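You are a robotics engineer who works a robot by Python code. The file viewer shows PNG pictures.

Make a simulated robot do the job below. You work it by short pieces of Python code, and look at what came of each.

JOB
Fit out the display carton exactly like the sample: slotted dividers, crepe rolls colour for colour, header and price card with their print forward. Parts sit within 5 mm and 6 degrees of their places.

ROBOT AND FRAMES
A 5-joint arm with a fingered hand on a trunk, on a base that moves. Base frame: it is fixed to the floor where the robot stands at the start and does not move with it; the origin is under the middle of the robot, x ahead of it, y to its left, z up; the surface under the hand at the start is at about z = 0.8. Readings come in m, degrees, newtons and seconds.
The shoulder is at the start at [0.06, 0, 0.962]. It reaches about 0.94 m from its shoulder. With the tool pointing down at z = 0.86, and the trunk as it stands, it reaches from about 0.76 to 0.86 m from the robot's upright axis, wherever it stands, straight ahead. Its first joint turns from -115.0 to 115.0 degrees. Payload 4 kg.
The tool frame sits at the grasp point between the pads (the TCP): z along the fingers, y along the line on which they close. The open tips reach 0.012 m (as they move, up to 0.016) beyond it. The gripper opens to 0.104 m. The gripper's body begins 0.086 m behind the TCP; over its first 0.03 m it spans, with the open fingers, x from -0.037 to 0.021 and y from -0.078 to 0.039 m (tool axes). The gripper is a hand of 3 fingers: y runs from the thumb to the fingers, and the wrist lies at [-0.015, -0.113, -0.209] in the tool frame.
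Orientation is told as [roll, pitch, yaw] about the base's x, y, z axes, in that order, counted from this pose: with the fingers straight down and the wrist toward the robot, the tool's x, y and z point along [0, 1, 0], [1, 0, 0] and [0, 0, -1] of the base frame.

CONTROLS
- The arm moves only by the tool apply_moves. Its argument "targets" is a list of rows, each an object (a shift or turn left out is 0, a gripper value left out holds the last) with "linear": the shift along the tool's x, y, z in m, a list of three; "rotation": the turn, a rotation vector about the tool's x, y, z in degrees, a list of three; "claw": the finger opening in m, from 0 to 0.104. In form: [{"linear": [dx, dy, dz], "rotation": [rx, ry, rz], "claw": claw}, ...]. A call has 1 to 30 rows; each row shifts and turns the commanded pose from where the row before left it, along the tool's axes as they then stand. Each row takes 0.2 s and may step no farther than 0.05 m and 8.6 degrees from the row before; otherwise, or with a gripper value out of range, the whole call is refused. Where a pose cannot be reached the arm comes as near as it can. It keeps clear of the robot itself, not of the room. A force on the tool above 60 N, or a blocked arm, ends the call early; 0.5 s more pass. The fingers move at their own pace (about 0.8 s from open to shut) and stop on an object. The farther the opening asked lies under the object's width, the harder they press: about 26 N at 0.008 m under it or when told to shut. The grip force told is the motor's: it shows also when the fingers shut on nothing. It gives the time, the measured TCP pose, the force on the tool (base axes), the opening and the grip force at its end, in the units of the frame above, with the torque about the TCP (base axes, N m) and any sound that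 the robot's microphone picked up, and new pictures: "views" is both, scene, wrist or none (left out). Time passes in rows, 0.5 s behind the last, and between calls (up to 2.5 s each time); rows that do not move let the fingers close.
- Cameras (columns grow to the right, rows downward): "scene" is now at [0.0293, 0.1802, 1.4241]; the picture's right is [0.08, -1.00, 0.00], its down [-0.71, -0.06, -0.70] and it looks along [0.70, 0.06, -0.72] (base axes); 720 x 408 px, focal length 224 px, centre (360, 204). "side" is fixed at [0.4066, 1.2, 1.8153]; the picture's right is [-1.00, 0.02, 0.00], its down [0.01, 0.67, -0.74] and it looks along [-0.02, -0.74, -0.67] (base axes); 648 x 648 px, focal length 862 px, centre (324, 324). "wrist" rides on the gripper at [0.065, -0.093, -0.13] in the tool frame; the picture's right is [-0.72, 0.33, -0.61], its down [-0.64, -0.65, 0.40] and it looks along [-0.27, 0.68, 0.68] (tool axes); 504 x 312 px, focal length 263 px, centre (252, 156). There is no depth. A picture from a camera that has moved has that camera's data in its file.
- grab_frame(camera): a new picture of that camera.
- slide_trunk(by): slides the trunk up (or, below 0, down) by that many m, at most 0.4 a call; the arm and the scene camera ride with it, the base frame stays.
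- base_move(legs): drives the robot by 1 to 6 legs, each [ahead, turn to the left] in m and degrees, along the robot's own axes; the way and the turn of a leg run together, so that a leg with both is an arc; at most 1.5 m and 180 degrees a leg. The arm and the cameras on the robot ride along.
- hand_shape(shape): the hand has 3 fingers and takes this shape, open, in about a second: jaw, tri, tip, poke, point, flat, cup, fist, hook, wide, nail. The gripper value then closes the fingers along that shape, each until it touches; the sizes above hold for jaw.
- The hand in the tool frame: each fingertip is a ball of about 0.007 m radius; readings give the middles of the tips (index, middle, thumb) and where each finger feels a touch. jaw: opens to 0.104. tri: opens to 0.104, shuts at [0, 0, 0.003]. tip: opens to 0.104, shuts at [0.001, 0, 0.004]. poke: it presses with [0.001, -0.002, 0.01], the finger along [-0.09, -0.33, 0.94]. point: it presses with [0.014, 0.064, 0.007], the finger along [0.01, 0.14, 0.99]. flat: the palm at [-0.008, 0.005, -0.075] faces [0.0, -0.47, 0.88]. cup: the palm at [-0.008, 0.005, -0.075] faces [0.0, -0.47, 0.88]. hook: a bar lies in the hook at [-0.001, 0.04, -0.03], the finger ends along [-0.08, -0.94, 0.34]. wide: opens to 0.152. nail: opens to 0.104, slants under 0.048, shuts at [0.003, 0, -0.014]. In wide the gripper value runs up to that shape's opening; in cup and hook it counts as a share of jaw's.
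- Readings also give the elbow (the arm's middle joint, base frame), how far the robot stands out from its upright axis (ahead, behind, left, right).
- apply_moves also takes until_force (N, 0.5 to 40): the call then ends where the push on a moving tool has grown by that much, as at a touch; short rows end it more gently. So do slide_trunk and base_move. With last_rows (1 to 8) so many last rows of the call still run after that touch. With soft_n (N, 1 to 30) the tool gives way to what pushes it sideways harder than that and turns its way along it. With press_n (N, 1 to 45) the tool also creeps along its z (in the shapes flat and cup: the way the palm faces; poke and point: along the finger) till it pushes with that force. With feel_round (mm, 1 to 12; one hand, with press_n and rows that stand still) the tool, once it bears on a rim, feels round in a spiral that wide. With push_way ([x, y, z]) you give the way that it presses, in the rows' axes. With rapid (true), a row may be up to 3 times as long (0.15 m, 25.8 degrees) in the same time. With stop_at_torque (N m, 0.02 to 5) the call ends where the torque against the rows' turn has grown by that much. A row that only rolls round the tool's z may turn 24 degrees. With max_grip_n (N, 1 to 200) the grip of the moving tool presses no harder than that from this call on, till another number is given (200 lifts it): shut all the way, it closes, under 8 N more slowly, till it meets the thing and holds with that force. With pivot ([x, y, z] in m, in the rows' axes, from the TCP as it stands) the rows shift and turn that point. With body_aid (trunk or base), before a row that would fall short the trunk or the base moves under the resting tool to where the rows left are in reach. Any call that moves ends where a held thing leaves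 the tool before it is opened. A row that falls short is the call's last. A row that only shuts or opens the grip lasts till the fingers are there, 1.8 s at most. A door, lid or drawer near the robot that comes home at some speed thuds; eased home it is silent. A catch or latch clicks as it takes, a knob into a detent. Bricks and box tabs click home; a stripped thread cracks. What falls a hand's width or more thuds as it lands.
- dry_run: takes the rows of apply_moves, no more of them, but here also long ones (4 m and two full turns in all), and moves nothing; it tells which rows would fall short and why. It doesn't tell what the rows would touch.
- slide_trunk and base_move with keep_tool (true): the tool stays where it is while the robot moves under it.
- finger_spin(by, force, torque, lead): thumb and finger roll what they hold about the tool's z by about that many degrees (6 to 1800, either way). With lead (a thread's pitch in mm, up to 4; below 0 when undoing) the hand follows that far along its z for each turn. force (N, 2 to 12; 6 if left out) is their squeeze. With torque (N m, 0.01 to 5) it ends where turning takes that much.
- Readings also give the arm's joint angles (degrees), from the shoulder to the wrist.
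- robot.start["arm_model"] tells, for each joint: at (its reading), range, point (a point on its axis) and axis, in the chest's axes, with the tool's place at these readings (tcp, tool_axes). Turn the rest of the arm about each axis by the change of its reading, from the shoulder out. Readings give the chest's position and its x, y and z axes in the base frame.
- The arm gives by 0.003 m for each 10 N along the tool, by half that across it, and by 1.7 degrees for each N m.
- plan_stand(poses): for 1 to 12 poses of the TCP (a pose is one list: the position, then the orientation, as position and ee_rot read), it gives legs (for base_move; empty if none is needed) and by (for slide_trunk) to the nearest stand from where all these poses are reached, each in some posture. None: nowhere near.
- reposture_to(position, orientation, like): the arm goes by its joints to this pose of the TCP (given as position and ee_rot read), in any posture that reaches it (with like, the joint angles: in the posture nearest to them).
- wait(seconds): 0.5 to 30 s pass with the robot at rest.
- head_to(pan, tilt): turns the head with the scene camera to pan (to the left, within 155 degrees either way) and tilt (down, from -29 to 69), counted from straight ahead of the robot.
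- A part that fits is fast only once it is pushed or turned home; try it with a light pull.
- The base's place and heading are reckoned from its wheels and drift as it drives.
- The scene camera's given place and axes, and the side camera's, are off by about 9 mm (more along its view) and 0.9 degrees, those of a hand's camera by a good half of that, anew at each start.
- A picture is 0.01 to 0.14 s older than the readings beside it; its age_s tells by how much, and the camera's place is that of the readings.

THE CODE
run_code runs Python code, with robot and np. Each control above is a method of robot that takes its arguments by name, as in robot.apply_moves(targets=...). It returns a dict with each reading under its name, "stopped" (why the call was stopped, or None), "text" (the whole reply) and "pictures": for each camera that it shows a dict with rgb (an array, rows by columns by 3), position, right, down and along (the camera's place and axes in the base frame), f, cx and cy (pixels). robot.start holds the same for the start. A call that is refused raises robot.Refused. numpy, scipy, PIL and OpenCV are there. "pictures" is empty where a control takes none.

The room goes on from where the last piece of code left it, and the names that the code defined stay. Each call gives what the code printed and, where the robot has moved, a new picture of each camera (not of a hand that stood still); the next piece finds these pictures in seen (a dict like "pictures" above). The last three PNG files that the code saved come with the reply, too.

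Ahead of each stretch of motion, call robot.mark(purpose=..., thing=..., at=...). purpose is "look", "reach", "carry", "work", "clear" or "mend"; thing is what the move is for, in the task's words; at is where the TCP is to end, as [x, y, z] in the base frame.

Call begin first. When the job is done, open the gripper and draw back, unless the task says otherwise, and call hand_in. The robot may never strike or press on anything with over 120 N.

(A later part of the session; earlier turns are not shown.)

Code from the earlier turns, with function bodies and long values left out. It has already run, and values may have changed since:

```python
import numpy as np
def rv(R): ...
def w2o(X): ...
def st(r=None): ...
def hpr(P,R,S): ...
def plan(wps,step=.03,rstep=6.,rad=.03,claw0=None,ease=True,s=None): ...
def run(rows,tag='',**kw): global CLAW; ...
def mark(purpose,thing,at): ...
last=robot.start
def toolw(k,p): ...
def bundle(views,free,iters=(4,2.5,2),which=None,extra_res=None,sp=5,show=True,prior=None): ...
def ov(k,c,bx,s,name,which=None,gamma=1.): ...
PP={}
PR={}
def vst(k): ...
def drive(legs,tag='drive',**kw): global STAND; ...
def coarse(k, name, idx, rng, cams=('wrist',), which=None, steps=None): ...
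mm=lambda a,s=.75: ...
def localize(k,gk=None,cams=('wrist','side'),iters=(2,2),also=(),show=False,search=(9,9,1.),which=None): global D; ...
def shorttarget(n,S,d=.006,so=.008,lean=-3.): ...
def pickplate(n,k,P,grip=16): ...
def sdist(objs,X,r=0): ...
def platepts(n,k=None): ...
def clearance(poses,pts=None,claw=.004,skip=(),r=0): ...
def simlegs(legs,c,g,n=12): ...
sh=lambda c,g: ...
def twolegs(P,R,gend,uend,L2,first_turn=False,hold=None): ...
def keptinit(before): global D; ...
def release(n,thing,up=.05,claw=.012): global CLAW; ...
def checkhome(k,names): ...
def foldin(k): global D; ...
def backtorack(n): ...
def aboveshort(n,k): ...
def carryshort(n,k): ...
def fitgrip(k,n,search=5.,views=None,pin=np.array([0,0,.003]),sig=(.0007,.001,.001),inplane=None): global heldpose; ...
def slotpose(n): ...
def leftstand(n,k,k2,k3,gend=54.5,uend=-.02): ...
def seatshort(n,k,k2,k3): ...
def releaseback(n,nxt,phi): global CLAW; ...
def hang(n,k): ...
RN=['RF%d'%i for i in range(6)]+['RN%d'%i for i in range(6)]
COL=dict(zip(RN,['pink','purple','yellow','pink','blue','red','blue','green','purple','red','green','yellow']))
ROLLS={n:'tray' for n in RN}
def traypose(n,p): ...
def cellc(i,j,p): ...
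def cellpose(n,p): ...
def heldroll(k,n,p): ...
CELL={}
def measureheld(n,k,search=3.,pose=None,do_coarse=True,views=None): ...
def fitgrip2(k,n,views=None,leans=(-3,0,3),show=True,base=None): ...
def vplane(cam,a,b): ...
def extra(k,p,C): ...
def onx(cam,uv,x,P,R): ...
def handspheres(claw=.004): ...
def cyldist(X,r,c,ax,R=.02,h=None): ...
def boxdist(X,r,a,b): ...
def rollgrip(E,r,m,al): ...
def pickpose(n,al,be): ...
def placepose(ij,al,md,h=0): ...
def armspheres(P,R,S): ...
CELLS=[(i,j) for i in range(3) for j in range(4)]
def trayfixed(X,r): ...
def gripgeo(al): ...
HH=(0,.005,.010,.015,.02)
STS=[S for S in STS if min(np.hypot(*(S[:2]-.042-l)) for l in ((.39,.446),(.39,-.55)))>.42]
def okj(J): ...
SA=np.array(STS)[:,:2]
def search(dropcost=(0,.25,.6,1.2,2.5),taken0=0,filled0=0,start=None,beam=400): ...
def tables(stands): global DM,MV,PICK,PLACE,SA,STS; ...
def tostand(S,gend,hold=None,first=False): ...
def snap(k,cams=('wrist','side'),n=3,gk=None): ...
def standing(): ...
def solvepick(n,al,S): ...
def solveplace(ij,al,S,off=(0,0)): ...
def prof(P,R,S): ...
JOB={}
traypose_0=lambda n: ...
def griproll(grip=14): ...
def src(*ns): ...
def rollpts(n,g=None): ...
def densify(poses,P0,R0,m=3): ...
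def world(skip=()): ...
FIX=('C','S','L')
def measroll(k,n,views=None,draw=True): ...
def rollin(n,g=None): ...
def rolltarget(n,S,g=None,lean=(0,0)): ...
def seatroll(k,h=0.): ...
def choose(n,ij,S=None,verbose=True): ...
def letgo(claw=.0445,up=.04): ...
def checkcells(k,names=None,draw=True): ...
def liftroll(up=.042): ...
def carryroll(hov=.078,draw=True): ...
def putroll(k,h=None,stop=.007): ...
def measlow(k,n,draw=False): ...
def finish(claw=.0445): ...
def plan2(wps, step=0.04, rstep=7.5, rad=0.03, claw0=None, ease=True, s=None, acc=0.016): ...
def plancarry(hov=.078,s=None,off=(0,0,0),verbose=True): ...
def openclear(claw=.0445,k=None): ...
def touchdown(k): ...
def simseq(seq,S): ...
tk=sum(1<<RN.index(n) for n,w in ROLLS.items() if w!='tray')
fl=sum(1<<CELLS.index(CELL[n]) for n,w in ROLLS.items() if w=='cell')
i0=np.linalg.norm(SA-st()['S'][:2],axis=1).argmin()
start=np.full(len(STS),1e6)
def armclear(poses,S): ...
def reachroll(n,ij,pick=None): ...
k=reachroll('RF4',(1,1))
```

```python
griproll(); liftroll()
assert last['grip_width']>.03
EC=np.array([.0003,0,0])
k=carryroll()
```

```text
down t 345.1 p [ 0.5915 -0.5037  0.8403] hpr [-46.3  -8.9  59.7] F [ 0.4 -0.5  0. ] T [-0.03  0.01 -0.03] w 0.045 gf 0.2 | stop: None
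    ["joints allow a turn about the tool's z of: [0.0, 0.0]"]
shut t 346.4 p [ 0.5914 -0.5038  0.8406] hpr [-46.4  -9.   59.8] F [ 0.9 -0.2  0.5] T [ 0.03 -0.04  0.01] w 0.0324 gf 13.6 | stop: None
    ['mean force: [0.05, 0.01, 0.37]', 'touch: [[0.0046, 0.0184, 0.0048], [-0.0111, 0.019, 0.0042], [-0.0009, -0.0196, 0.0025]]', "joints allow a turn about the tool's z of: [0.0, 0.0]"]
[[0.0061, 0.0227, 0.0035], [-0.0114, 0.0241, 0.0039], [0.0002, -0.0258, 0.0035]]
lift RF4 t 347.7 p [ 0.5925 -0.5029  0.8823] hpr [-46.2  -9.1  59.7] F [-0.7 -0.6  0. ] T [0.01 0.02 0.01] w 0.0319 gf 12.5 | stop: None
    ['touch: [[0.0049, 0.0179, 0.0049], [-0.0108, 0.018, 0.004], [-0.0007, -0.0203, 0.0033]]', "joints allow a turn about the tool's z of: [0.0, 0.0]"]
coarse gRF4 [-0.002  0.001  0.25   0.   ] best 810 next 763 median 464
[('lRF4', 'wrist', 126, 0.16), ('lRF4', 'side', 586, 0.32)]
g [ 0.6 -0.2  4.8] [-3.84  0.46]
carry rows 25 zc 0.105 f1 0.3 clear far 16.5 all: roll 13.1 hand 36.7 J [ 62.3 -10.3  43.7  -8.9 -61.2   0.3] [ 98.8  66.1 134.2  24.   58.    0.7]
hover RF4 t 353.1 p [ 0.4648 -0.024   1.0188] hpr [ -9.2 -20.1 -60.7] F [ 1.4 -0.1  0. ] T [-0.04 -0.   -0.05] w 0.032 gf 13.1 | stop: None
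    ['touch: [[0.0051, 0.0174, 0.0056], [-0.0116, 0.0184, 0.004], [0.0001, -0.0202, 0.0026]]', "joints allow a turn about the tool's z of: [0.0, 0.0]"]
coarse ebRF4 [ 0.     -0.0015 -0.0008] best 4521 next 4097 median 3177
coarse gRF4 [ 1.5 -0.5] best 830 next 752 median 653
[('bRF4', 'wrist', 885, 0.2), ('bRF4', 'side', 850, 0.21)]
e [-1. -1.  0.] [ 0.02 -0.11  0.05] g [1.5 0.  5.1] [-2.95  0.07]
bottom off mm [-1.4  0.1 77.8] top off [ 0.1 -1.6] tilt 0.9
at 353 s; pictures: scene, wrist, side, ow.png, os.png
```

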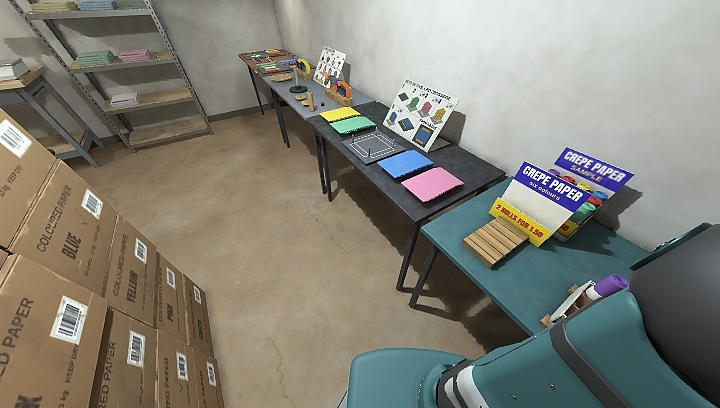

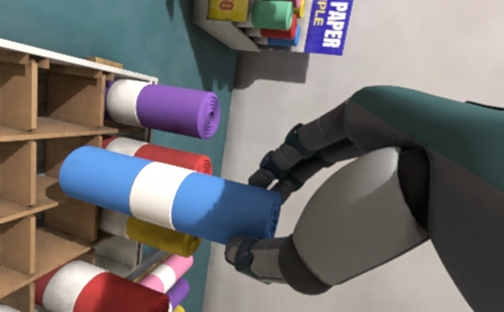

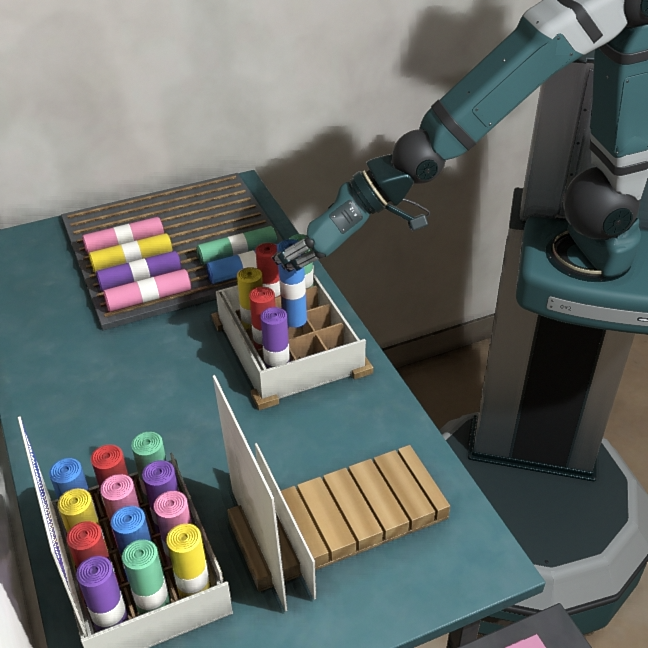

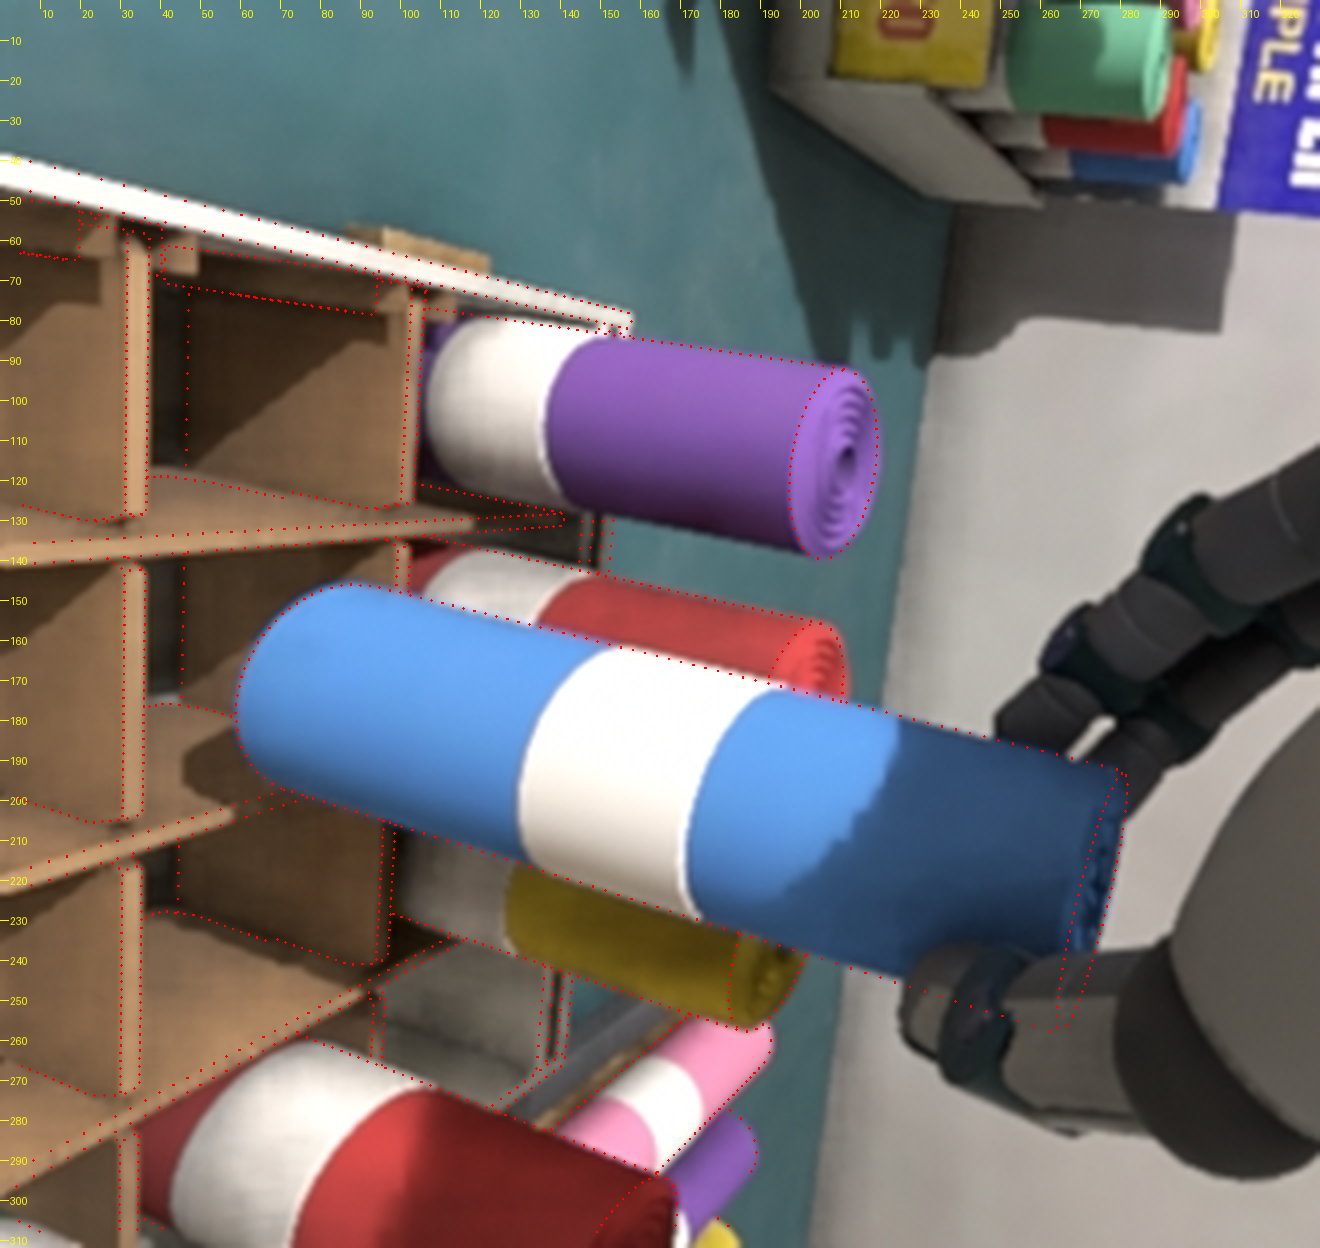

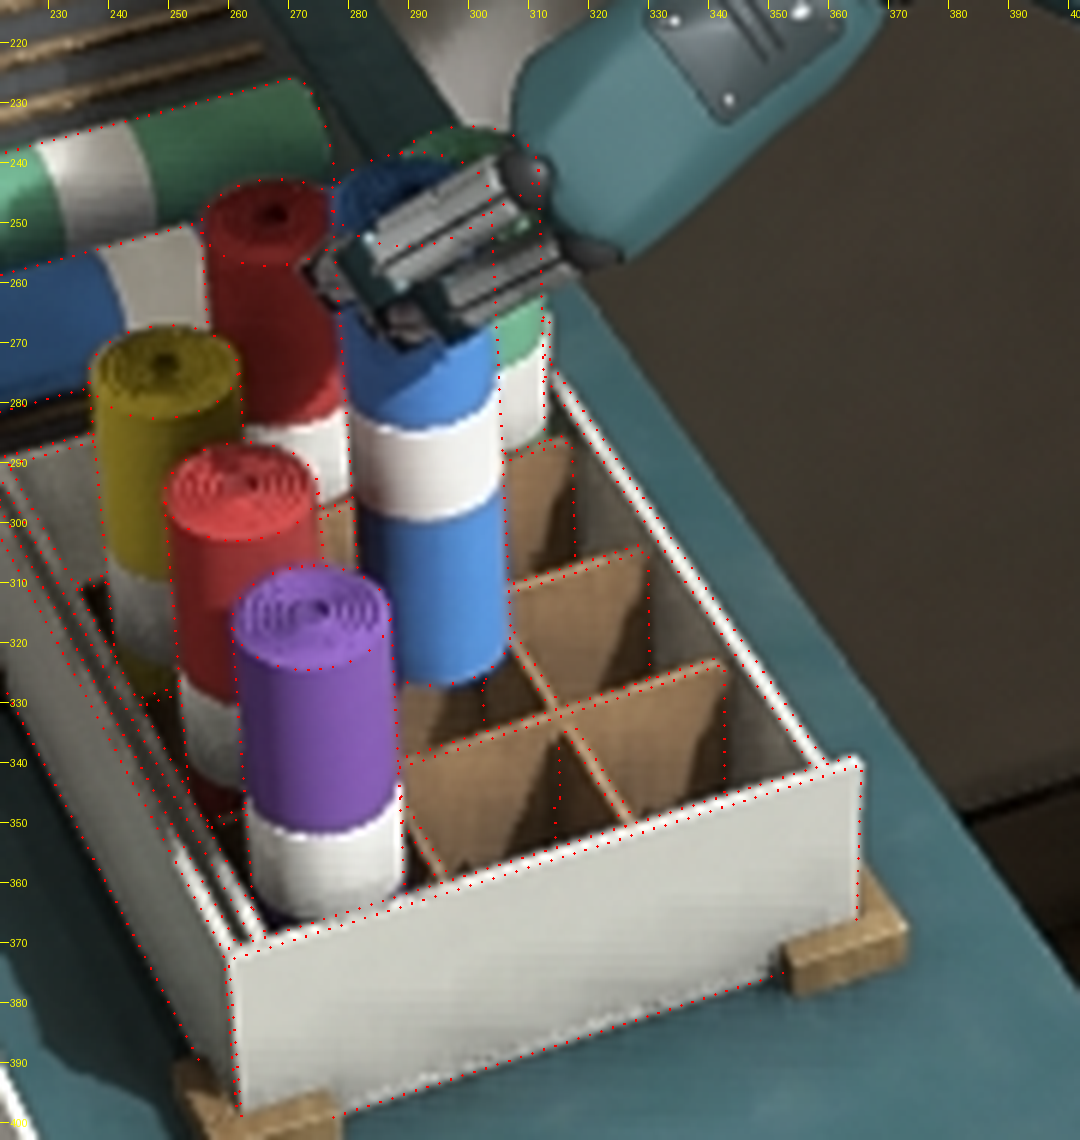

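```python
def profile_h(k,hs_=(0,.002,.005,.008,.011,.014,.017,.02,.024),claws=(.034,.0435),lean=(0,0)):
    n=JOB['n']; s=vst(k); P,R,pr=rolltarget(n,s['S'],lean=lean)
    for claw in claws:
        hs=handspheres(claw); out=[]
        for h in hs_:
            X=P+[0,0,h]+hs[:,:3]@R.T; d=[(cyldist(X,hs[:,3],*cellpose(m,PP),h=.0741),m) for m,w in ROLLS.items() if w=='cell']; dd,m=min(d,key=lambda t:t[0].min())
            out.append('%d:%.1f(%d%d,s%d)'%(h*1e3,dd.min()*1e3,*CELL[m],dd.argmin()))
        print(claw,' '.join(out))
profile_h(k)
```

```text
0.034 0:3.6(21,s12) 2:3.6(21,s12) 5:4.1(21,s12) 8:4.7(21,s11) 11:5.6(21,s11) 14:7.2(21,s11) 17:9.1(21,s11) 20:11.4(21,s11) 24:14.7(21,s11)
0.0435 0:2.1(21,s11) 2:2.1(21,s11) 5:2.1(21,s11) 8:2.4(21,s11) 11:3.6(21,s11) 14:5.4(21,s11) 17:7.6(21,s11) 20:10.1(21,s11) 24:13.1(21,s0)
at 353 s; pictures: none, as the robot has not moved
```

```python
k2=putroll(k,stop=.012)
assert np.linalg.norm(JOB['bot'][:2])<.0045
touchdown(k2)
print(openclear(.0435))
```

```text
rows 6 roll clear 0.0045 hand 0.0036
lower t 356.2 p [ 0.4651 -0.0231  0.9535] hpr [ -9.2 -20.9 -61.7] F [-0.8  1.   0. ] T [0.04 0.01 0.01] w 0.0324 gf 12.3 | stop: None
    ['touch: [[0.0053, 0.0169, 0.0047], [-0.0107, 0.019, 0.0039], [-0.0006, -0.02, 0.0035]]', "joints allow a turn about the tool's z of: [0.0, 0.0]"]
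coarse esRF4 [ 0.0008  0.     -0.0008] best 4917 next 4299 median 3358
[('sRF4', 'wrist', 862, 0.28), ('sRF4', 'side', 800, 0.2)]
e [-0.1 -0.3 -0.4] [-0.15  0.29 -0.07] bottom off mm [ 0.5  0.3 12.6] top off [1.5 1.1]
set down t 357.2 p [ 0.4636 -0.0229  0.9438] hpr [ -9.1 -20.9 -61.7] F [ 0.1 -0.8 -0.5] T [-0.04  0.02 -0.04] w 0.032 gf 13.2 | stop: None
    ['touch: [[0.0052, 0.0171, 0.0057], [-0.0112, 0.0189, 0.0042], [-0.0006, -0.0207, 0.0033]]', "joints allow a turn about the tool's z of: [0.0, 0.0]"]
coarse etRF4_ [ 0.0008  0.     -0.0008] best 4665 next 4148 median 3240
[('tRF4_', 'wrist', 808, 0.32), ('tRF4_', 'side', 818, 0.2)]
e [ 0.4 -0.3 -1. ] [-0.16  0.38 -0.02] bottom off mm [ 0.1 -0.6  2.7] top off [1.1 0.3]
open 0.0435 clear of [('RN2', np.float64(7.2)), ('RN3', np.float64(1.2))]
1.2
at 357 s; pictures: scene, wrist, side
```

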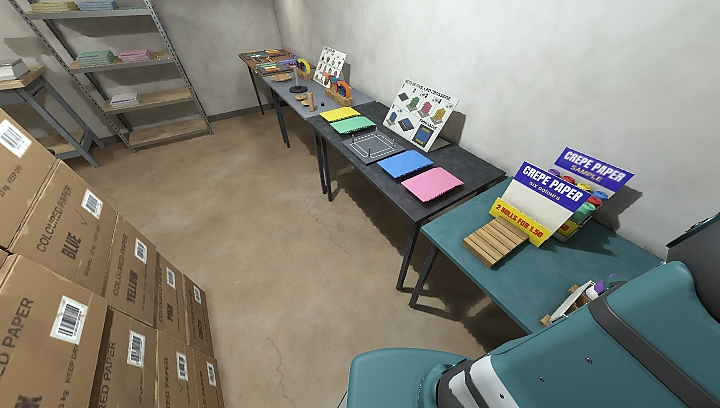

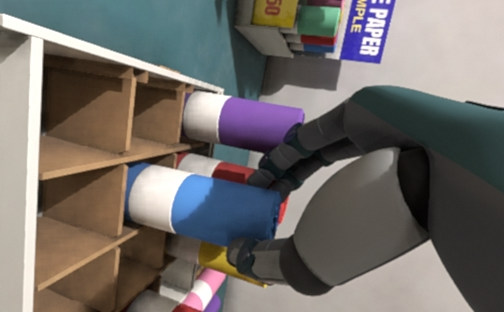

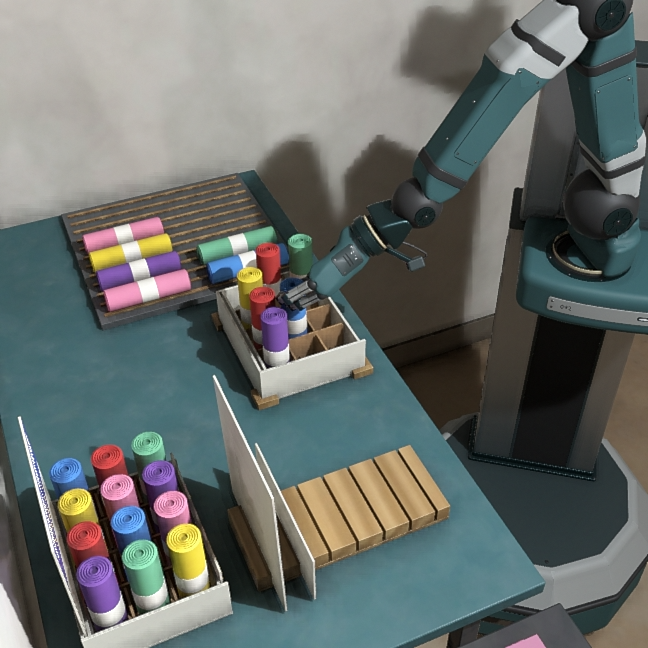

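```python
finish(.0435)
k=reachroll('RN1',(1,0))
```

```text
let go t 359.1 p [ 0.4638 -0.024   0.982 ] hpr [ -9.3 -20.9 -61.8] F [-0.1 -0.4  0.2] T [0.07 0.01 0.  ] w 0.0429 gf 0.2 | stop: None
    ["joints allow a turn about the tool's z of: [0.0, 0.0]"]
coarse erRF4 [ 0.      0.     -0.0008] best 4749 next 4266 median 3403
coarse cRF4 [-0.0013 -0.0035] best 568 next 506 median 320
[('rRF4', 'wrist', 894, 0.2), ('rRF4', 'side', 839, 0.22)]
RF4 (1, 1) off mm [-1.7 -3.   0.5] tilt [0.2 0.2]
RF5 (1, 3) off mm [2.5 1.2 0. ] tilt [-0.   0.1]
RN2 (2, 0) off mm [-0.4  1.1  0.6] tilt [ 0.1 -0.1]
RN3 (2, 1) off mm [-0.8 -0.1  0.7] tilt [ 0.1 -0.1]
RN4 (0, 3) off mm [-1.4  0.4  0. ] tilt [-0. -0.]
RN5 (2, 2) off mm [-0.7 -1.5  0.3] tilt [0.1 0. ]
RN1 (1, 0) al 38 be 6.3 margins mm: tray 3.6 rolls 3.2 carton rolls 50.0 | md -49 drop 0 mm ok True
rows 22 zt 0.02 clearance 0.0145 0.0145 arm 0.129
above RN1 t 364.0 p [ 0.4067 -0.3206  0.8739] hpr [-46.9  -9.1  58.2] F [-0.  -0.1 -0.2] T [ 0.01 -0.01 -0.01] w 0.0445 gf 0.0 | stop: None
    ["joints allow a turn about the tool's z of: [0.0, 0.0]"]
coarse eaRN1 [-0.0015  0.0015] best 2392 next 2187 median 1653
[('aRN1', 'wrist', 419, 0.31), ('aRN1', 'side', 766, 0.24)]
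e [-2.6  1.5 -0.3] [ 0.09 -0.03  0.12] roll off [-0.0018  0.0001 -0.1609] to go mm [  0.   -1.6 -35.8] turn left [-0.18  0.07  0.39]
at 364 s; pictures: scene, wrist, side, ow.png
```

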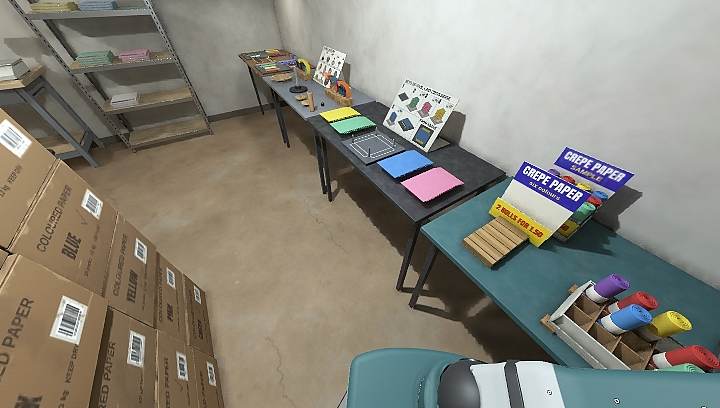

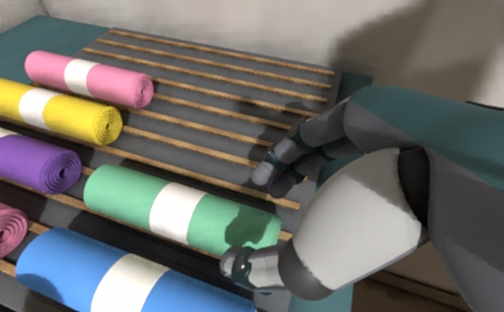

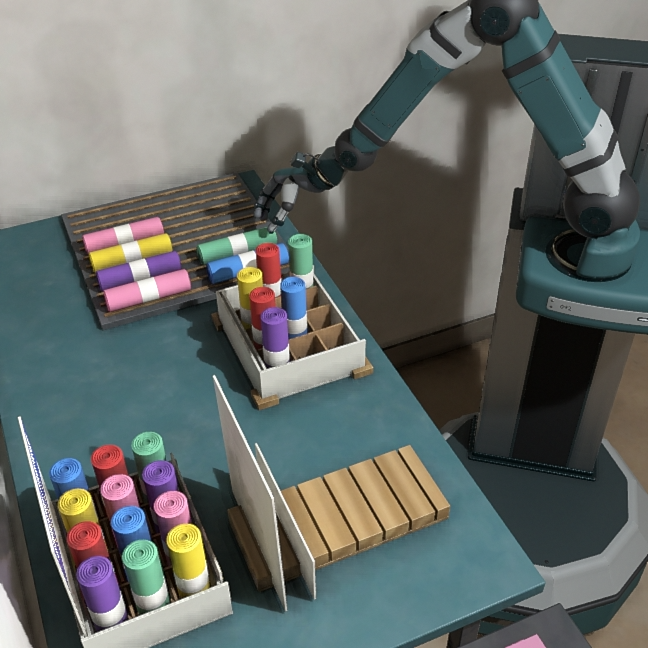

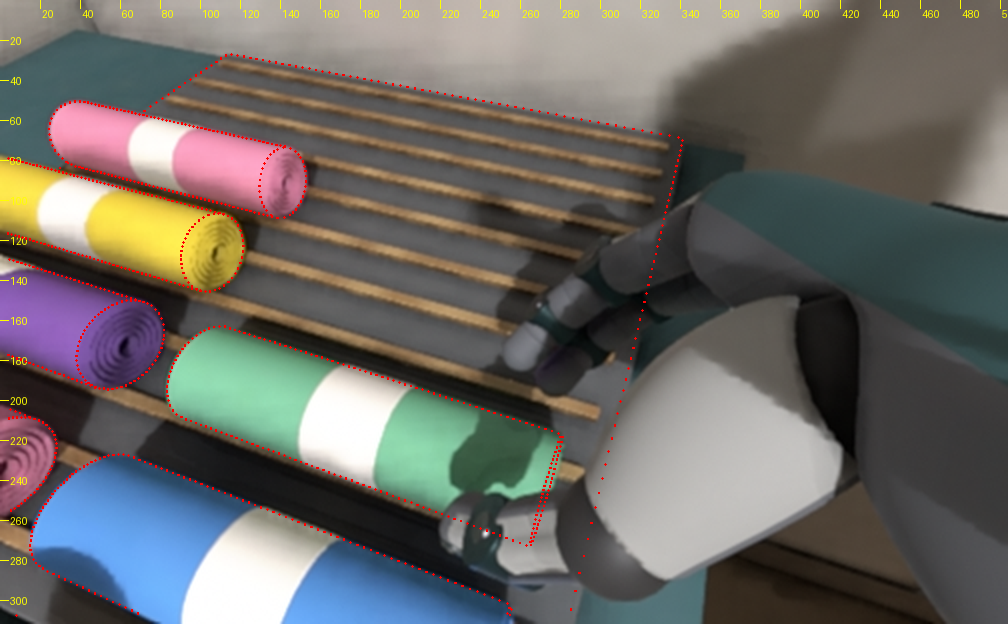

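```python
k='51'; snap(k,cams=('side','wrist','scene'),n=6)
names=[m for m,w in ROLLS.items() if w=='cell']
bundle([(k,'side')],['c'+m for m in names],iters=(2,1.5),which=FIX+('R',),sp=2,show=False)
for m in names: print(m,CELL[m],(PP['c'+m][[0,1,4]]*1e3).round(1),PP['c'+m][2:4].round(1))
# joint fit over all pictures since the rolls stood
for m in names: PR['c'+m]=(np.array([0,0,0,0,.0004]),np.array([.005,.005,.15,.15,.0003]))
bundle([(k,'side'),('rRF4','wrist'),('bRF4','wrist'),('rRN2','wrist')],['c'+m for m in names]+['erRF4','ebRF4','erRN2'],iters=(2,1.5),which=FIX+('R',),sp=3,show=False,prior={e:(np.zeros(6),np.array([.003,.003,.001,.15,.15,.25])) for e in ('erRF4','ebRF4','erRN2')})
for m in names: print(m,CELL[m],(PP['c'+m][[0,1,4]]*1e3).round(1),PP['c'+m][2:4].round(1))
ov(k,'side',(200,215,380,400),6,'os.png',which=FIX+('R',)); ov('rRF4','wrist',(0,0,330,312),4,'ow.png',which=FIX+('R',))
```

```text
[('51', 'side', 1239, 0.19)]
RF4 (1, 1) [-1.6 -2.8  0.1] [0.1 0.1]
RF5 (1, 3) [ 2.5  0.6 -0.1] [-0.  0.]
RN2 (2, 0) [-0.7  0.8 -0. ] [-0.  -0.1]
RN3 (2, 1) [-1.9 -0.   0. ] [ 0. -0.]
RN4 (0, 3) [-3.5  0.3  0. ] [-0.  -0.1]
RN5 (2, 2) [-1.1 -1.6  0.1] [0. 0.]
[('51', 'side', 884, 0.2), ('rRF4', 'wrist', 884, 0.2), ('bRF4', 'wrist', 884, 0.21), ('rRN2', 'wrist', 486, 0.21)]
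RF4 (1, 1) [-1.6 -3.   0.5] [0. 0.]
RF5 (1, 3) [2.7 1.  0.3] [ 0. -0.]
RN2 (2, 0) [-0.1  1.1  0.6] [-0. -0.]
RN3 (2, 1) [-1.  -0.   0.8] [ 0.1 -0.1]
RN4 (0, 3) [-3.5  0.7  0.4] [-0. -0.]
RN5 (2, 2) [-0.9 -1.5  0.5] [-0.  0.]
at 364 s; pictures: os.png, ow.png
```

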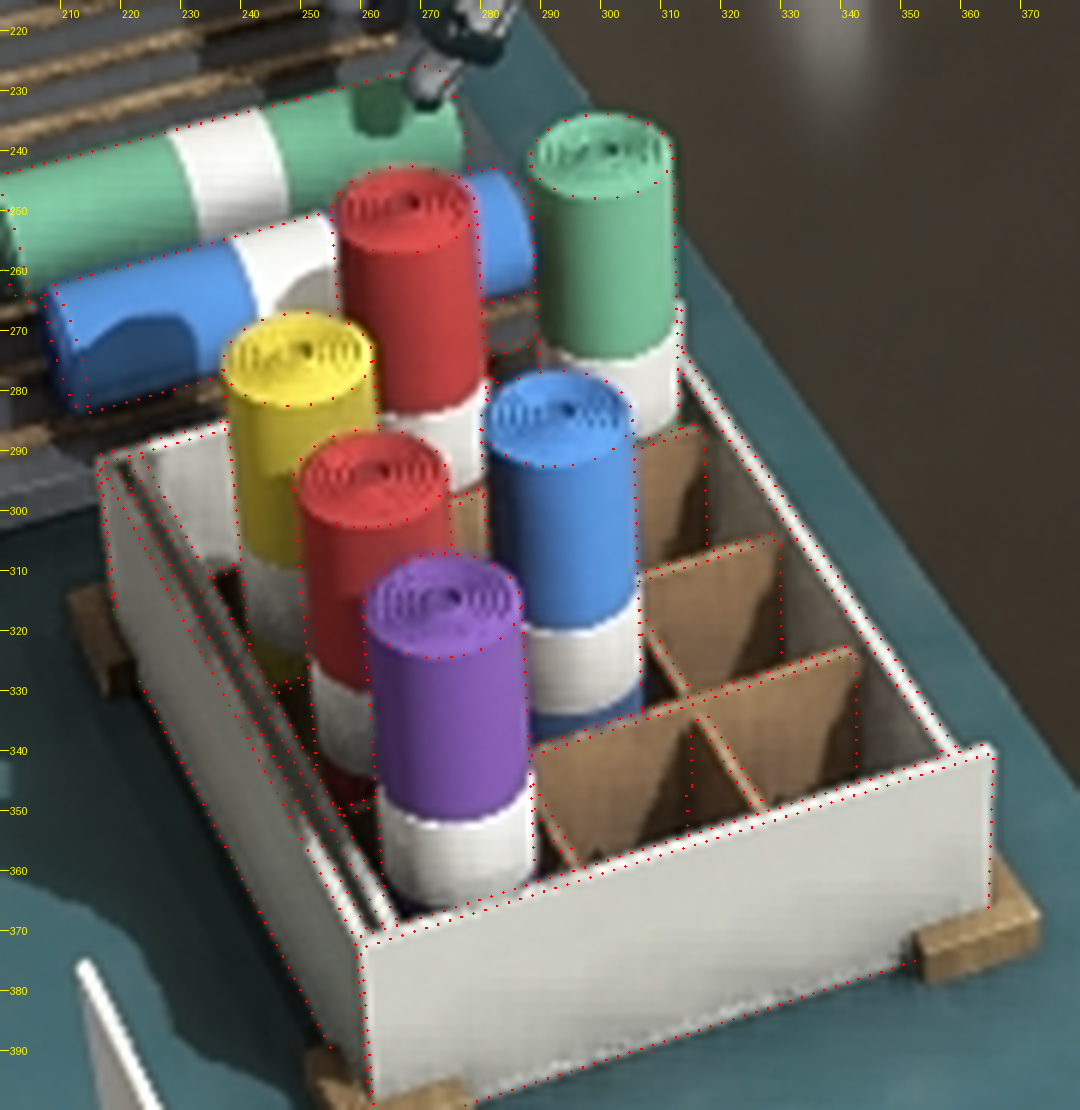

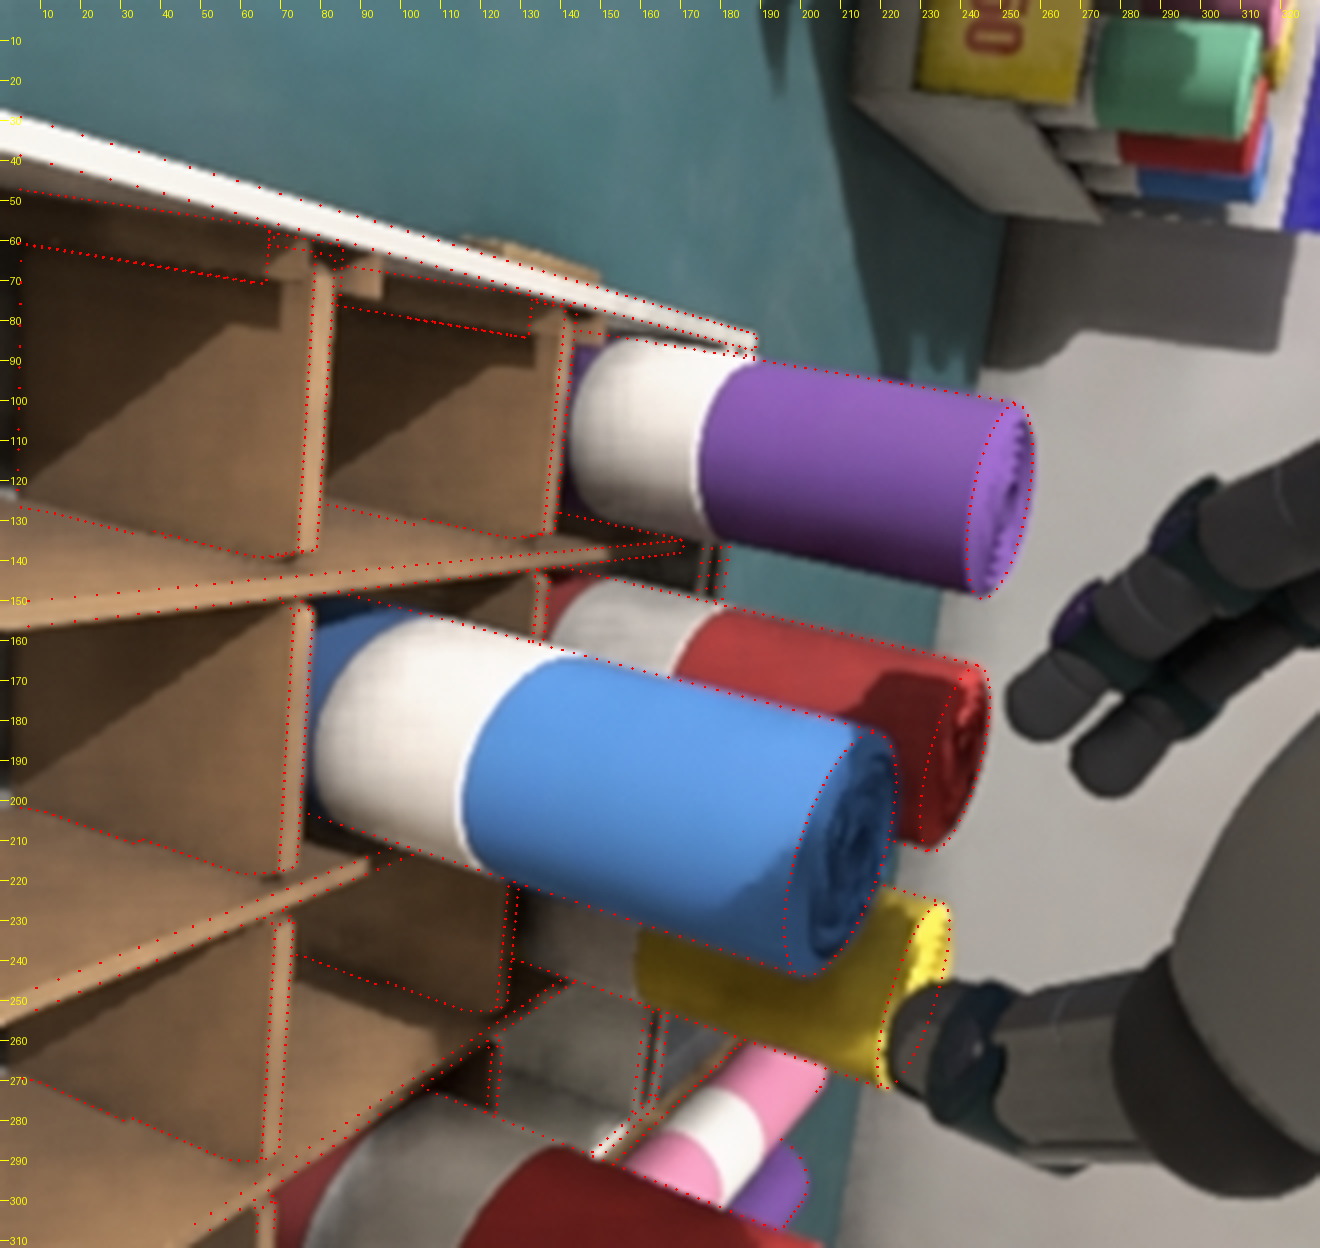

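```python
griproll(); liftroll()
assert last['grip_width']>.03
k=carryroll(); profile_h(k)
```

```text
down t 365.8 p [ 0.4043 -0.3239  0.8411] hpr [-47.4  -9.1  57.8] F [-0.3  0.9  0.7] T [-0.02 -0.03 -0.02] w 0.0445 gf 0.0 | stop: None
    ["joints allow a turn about the tool's z of: [0.0, 0.0]"]
shut t 367.0 p [ 0.4041 -0.324   0.8411] hpr [-47.4  -9.1  57.8] F [0.2 0.3 0.1] T [ 0.01 -0.02 -0.03] w 0.0337 gf 13.3 | stop: None
    ['mean force: [0.08, -0.2, 0.0]', 'touch: [[0.0053, 0.0184, 0.0048], [-0.0096, 0.0189, 0.003], [0.0, -0.0186, 0.0034]]', "joints allow a turn about the tool's z of: [0.0, 0.0]"]
[[0.0058, 0.0226, 0.0043], [-0.0109, 0.0244, 0.0037], [-0.0005, -0.0257, 0.0036]]
lift RN1 t 368.2 p [ 0.4043 -0.3226  0.8827] hpr [-47.3  -9.   57.9] F [0.  1.1 0.5] T [ 0.02  0.03 -0.03] w 0.0332 gf 14.0 | stop: None
    ['touch: [[0.0049, 0.0181, 0.0055], [-0.012, 0.0184, 0.0028], [-0.0014, -0.0209, 0.0031]]', "joints allow a turn about the tool's z of: [0.0, 0.0]"]
coarse gRN1 [-0.002  0.002 -1.25   1.   ] best 931 next 899 median 548
[('lRN1', 'wrist', 468, 0.25), ('lRN1', 'side', 617, 0.24)]
g [0.7 0.3 6.3] [-4.51  0.59]
carry rows 25 zc 0.105 f1 0.3 clear far 15.7 all: roll 7.5 hand 37.2 J [ 56.1 -12.7 119.2 -11.1 -62.    0.3] [ 99.6  25.7 135.7  14.6  56.1   0.4]
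hover RN1 t 373.7 p [0.4618 0.0274 1.0192] hpr [ -3.4 -19.8 -62.1] F [ 0.2 -0.1 -0.4] T [-0.01  0.02 -0.01] w 0.0332 gf 13.9 | stop: None
    ['touch: [[0.0052, 0.0165, 0.0046], [-0.0096, 0.0196, 0.0028], [-0.0013, -0.0195, 0.003]]', "joints allow a turn about the tool's z of: [0.0, 0.0]"]
coarse ebRN1 [ 0.      0.     -0.0008] best 2967 next 2671 median 2046
coarse gRN1 [ 1. -3.] best 474 next 435 median 368
[('bRN1', 'wrist', 624, 0.19), ('bRN1', 'side', 795, 0.2)]
e [ 0.3  0.  -0.5] [ 0.02  0.04 -0.02] g [-1.9 -1.4  5.1] [-2.58 -1.54]
bottom off mm [-6.8 -1.1 81.3] top off [ 0.6 -1.1] tilt 2.9
0.034 0:7.9(20,s12) 2:7.9(20,s12) 5:7.9(20,s12) 8:8.0(20,s11) 11:8.2(20,s11) 14:8.9(20,s11) 17:10.1(20,s11) 20:11.7(20,s11) 24:14.3(20,s11)
0.0435 0:6.2(20,s11) 2:6.2(20,s11) 5:6.2(20,s11) 8:6.2(20,s11) 11:6.4(20,s11) 14:7.2(20,s11) 17:8.6(20,s11) 20:10.3(20,s11) 24:13.1(20,s11)
at 374 s; pictures: scene, wrist, side, ow.png, os.png
```

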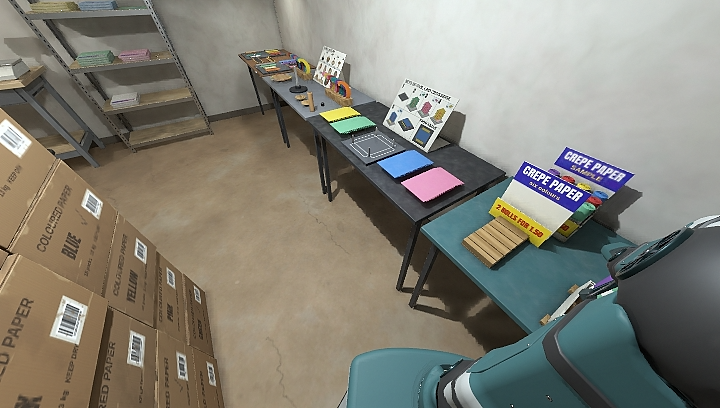

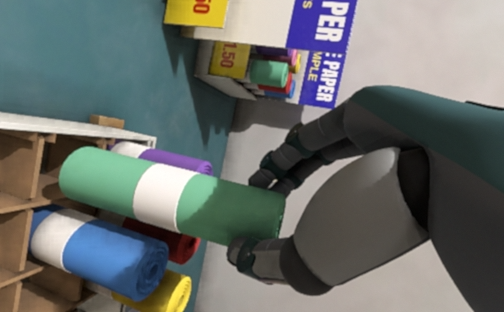

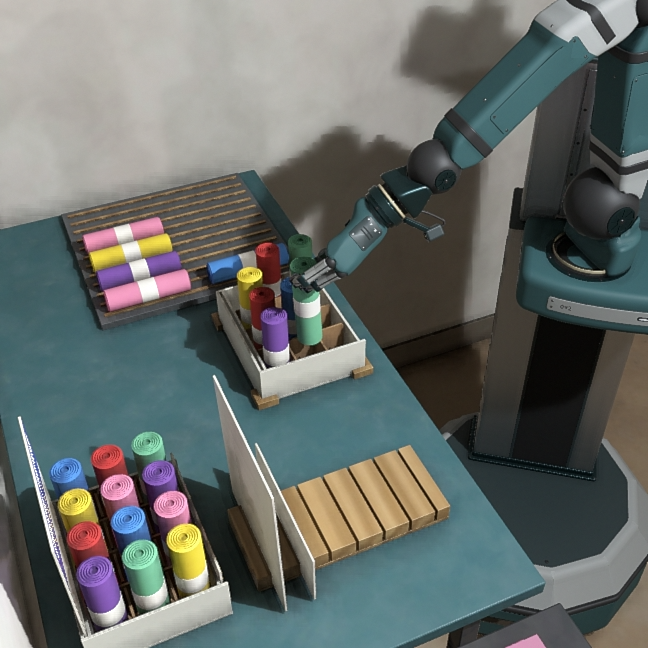

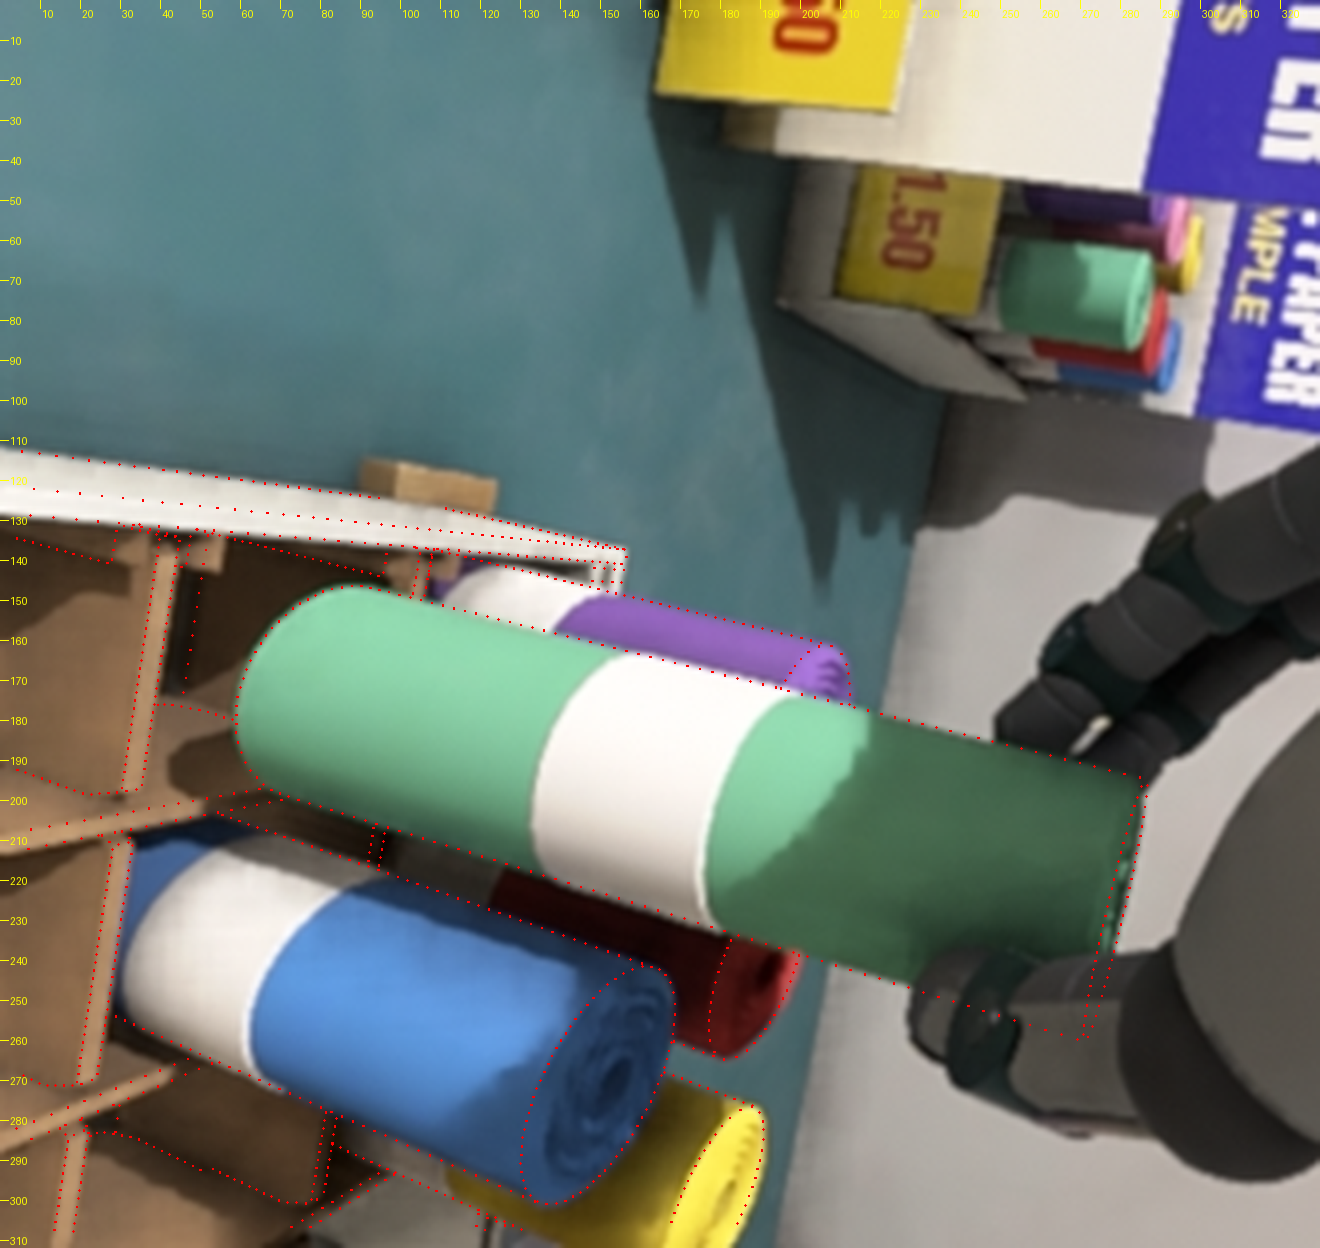

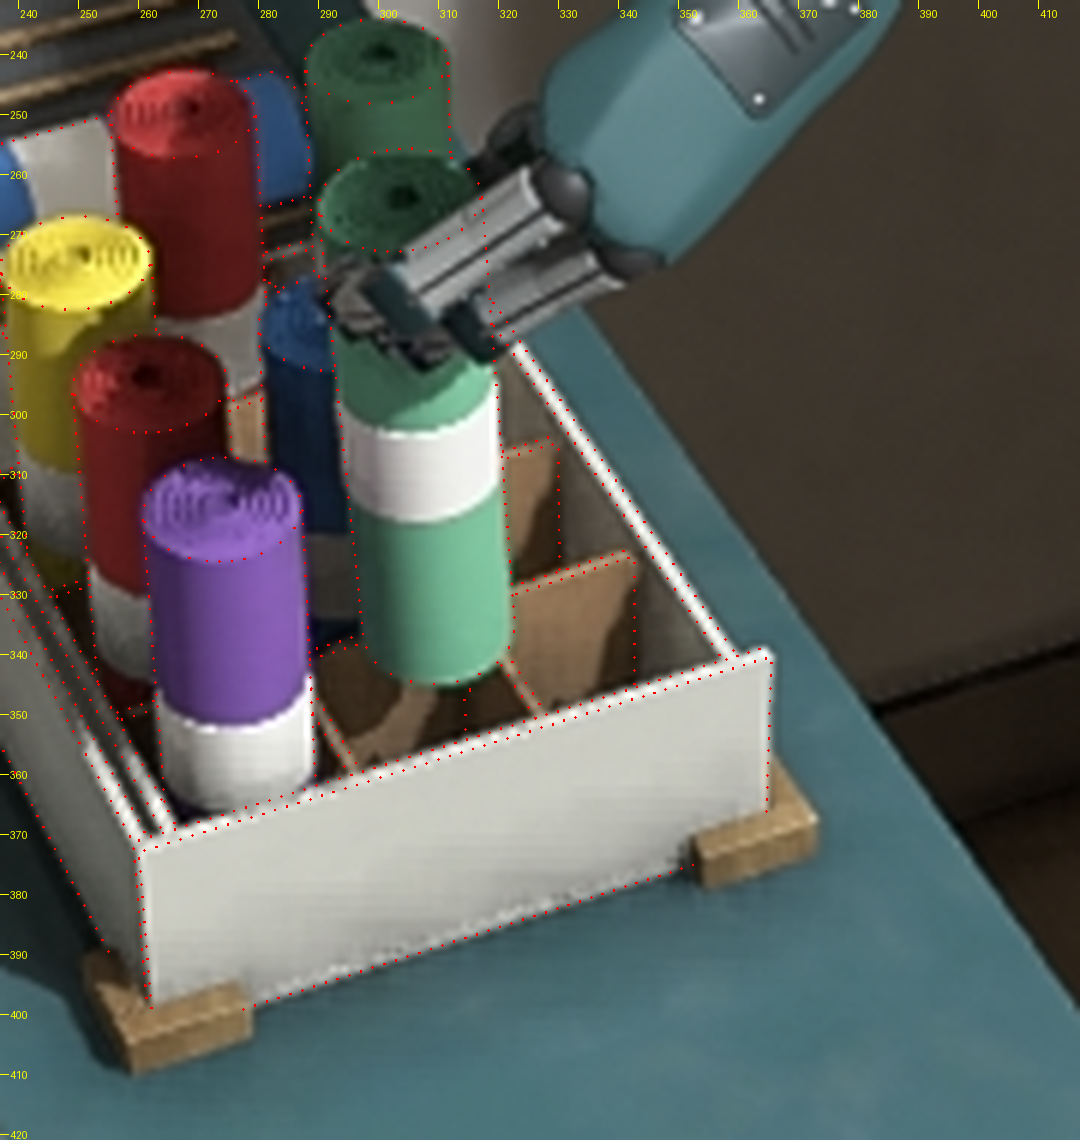

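```python
n='RN1'; g0=PP['g'+n].copy()
for dg in ([0,0,0,0,0],[0,.001,0,-1,1],[0,0,-.001,1,-1]):
    PP['g'+n]=g0+dg; bundle([(k,'wrist'),(k,'side')],['e'+k,'g'+n],iters=(2.5,2,1.5),which=FIX+('R',),sp=2,show=False,prior={'e'+k:(np.zeros(6),np.array([.003,.003,.001,.15,.15,.25])),'g'+n:(np.zeros(5),np.array([.002,.002,.004,4,3]))})
    c,ax=heldroll(k,n,PP); print(PP['g'+n],((c+ax*PP['hr']/2-cellc(*CELL[n],PP))*1e3).round(1))
    if not np.any(dg): g1=PP['g'+n].copy(); e1=PP['e'+k].copy()
PP['g'+n]=g1; PP['e'+k]=e1
k2=putroll(k,stop=.010)
def measrelax(k0,n):
    k='x'+n; snap(k); PP['e'+k]=PP['e'+k0].copy(); g0=PP['g'+n].copy()
    bundle([(k,'wrist'),(k,'side')],['e'+k,'g'+n],iters=(3,2,1.5),which=FIX+('R',),sp=2,show=False,prior={'e'+k:(PP['e'+k0].copy(),np.array([.0005]*3+[.05]*3)),'g'+n:(g0,np.array([.0005,.001,.001,1,1]))})
    c,ax=heldroll(k,n,PP); cc=cellc(*CELL[n],PP); bot=c+ax*PP['hr']/2; top=c-ax*PP['hr']/2; JOB['bot']=bot-cc; JOB['top']=top-cc
    print('dg',((PP['g'+n]-g0)*[1e3,1e3,1e3,1,1]).round(2),'bottom off mm',((bot-cc)*1e3).round(1),'top off',((top-cc)*1e3).round(1)[:2]); return k
run([dict(claw=.028)],'ease grip',max_grip_n=3); print(last['fingertips']); k3=measrelax(k2,n)
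```

```text
[('bRN1', 'wrist', 787, 0.18), ('bRN1', 'side', 1126, 0.21)]
[-0.0019 -0.0015  0.0052 -2.5977 -1.5216] [-6.9 -1.2 81.3]
[('bRN1', 'wrist', 786, 0.18), ('bRN1', 'side', 1127, 0.2)]
[-0.002  -0.0015  0.0053 -2.5797 -1.5069] [-6.8 -1.1 81.4]
[('bRN1', 'wrist', 782, 0.18), ('bRN1', 'side', 1125, 0.2)]
[-0.0018 -0.0015  0.0053 -2.6528 -1.4664] [-6.6 -1.2 81.3]
rows 7 roll clear 0.0053 hand 0.0079
lower t 377.0 p [0.4634 0.0283 0.949 ] hpr [ -3.3 -22.7 -62. ] F [-0.2 -0.1  0.2] T [-0.01  0.02  0.03] w 0.0322 gf 13.6 | stop: None
    ['touch: [[0.0049, 0.0181, 0.0047], [-0.0099, 0.0185, 0.0024], [0.0005, -0.0197, 0.0034]]', "joints allow a turn about the tool's z of: [0.0, 0.0]"]
coarse esRN1 [ 0.0008 -0.0015 -0.0008] best 2512 next 2262 median 1619
[('sRN1', 'wrist', 470, 0.22), ('sRN1', 'side', 766, 0.22)]
e [ 0.4 -1.  -0.1] [ 0.11  0.29 -0.04] bottom off mm [ 1.3 -0.6 10.9] top off [ 1.5 -0.3]
ease grip t 377.7 p [0.4633 0.0284 0.9492] hpr [ -3.2 -22.7 -62. ] F [-0.4  0.7 -0.6] T [-0.03  0.04  0.01] w 0.0331 gf 4.0 | stop: None
    ['mean force: [-0.21, 0.03, -0.3]', 'touch: [[0.0047, 0.0169, 0.0043], [-0.01, 0.0193, 0.0029], [-0.0002, -0.0195, 0.0028]]', "joints allow a turn about the tool's z of: [0.0, 0.0]"]
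[[0.0058, 0.0226, 0.0043], [-0.0109, 0.0244, 0.0037], [0.0001, -0.0249, 0.0029]]
[('xRN1', 'wrist', 587, 0.25), ('xRN1', 'side', 1064, 0.22)]
dg [ 0.48  0.1   0.15 -0.74  0.24] bottom off mm [ 2.2 -1.  10.4] top off [0.8 0.2]
at 378 s; pictures: scene, wrist, side
```

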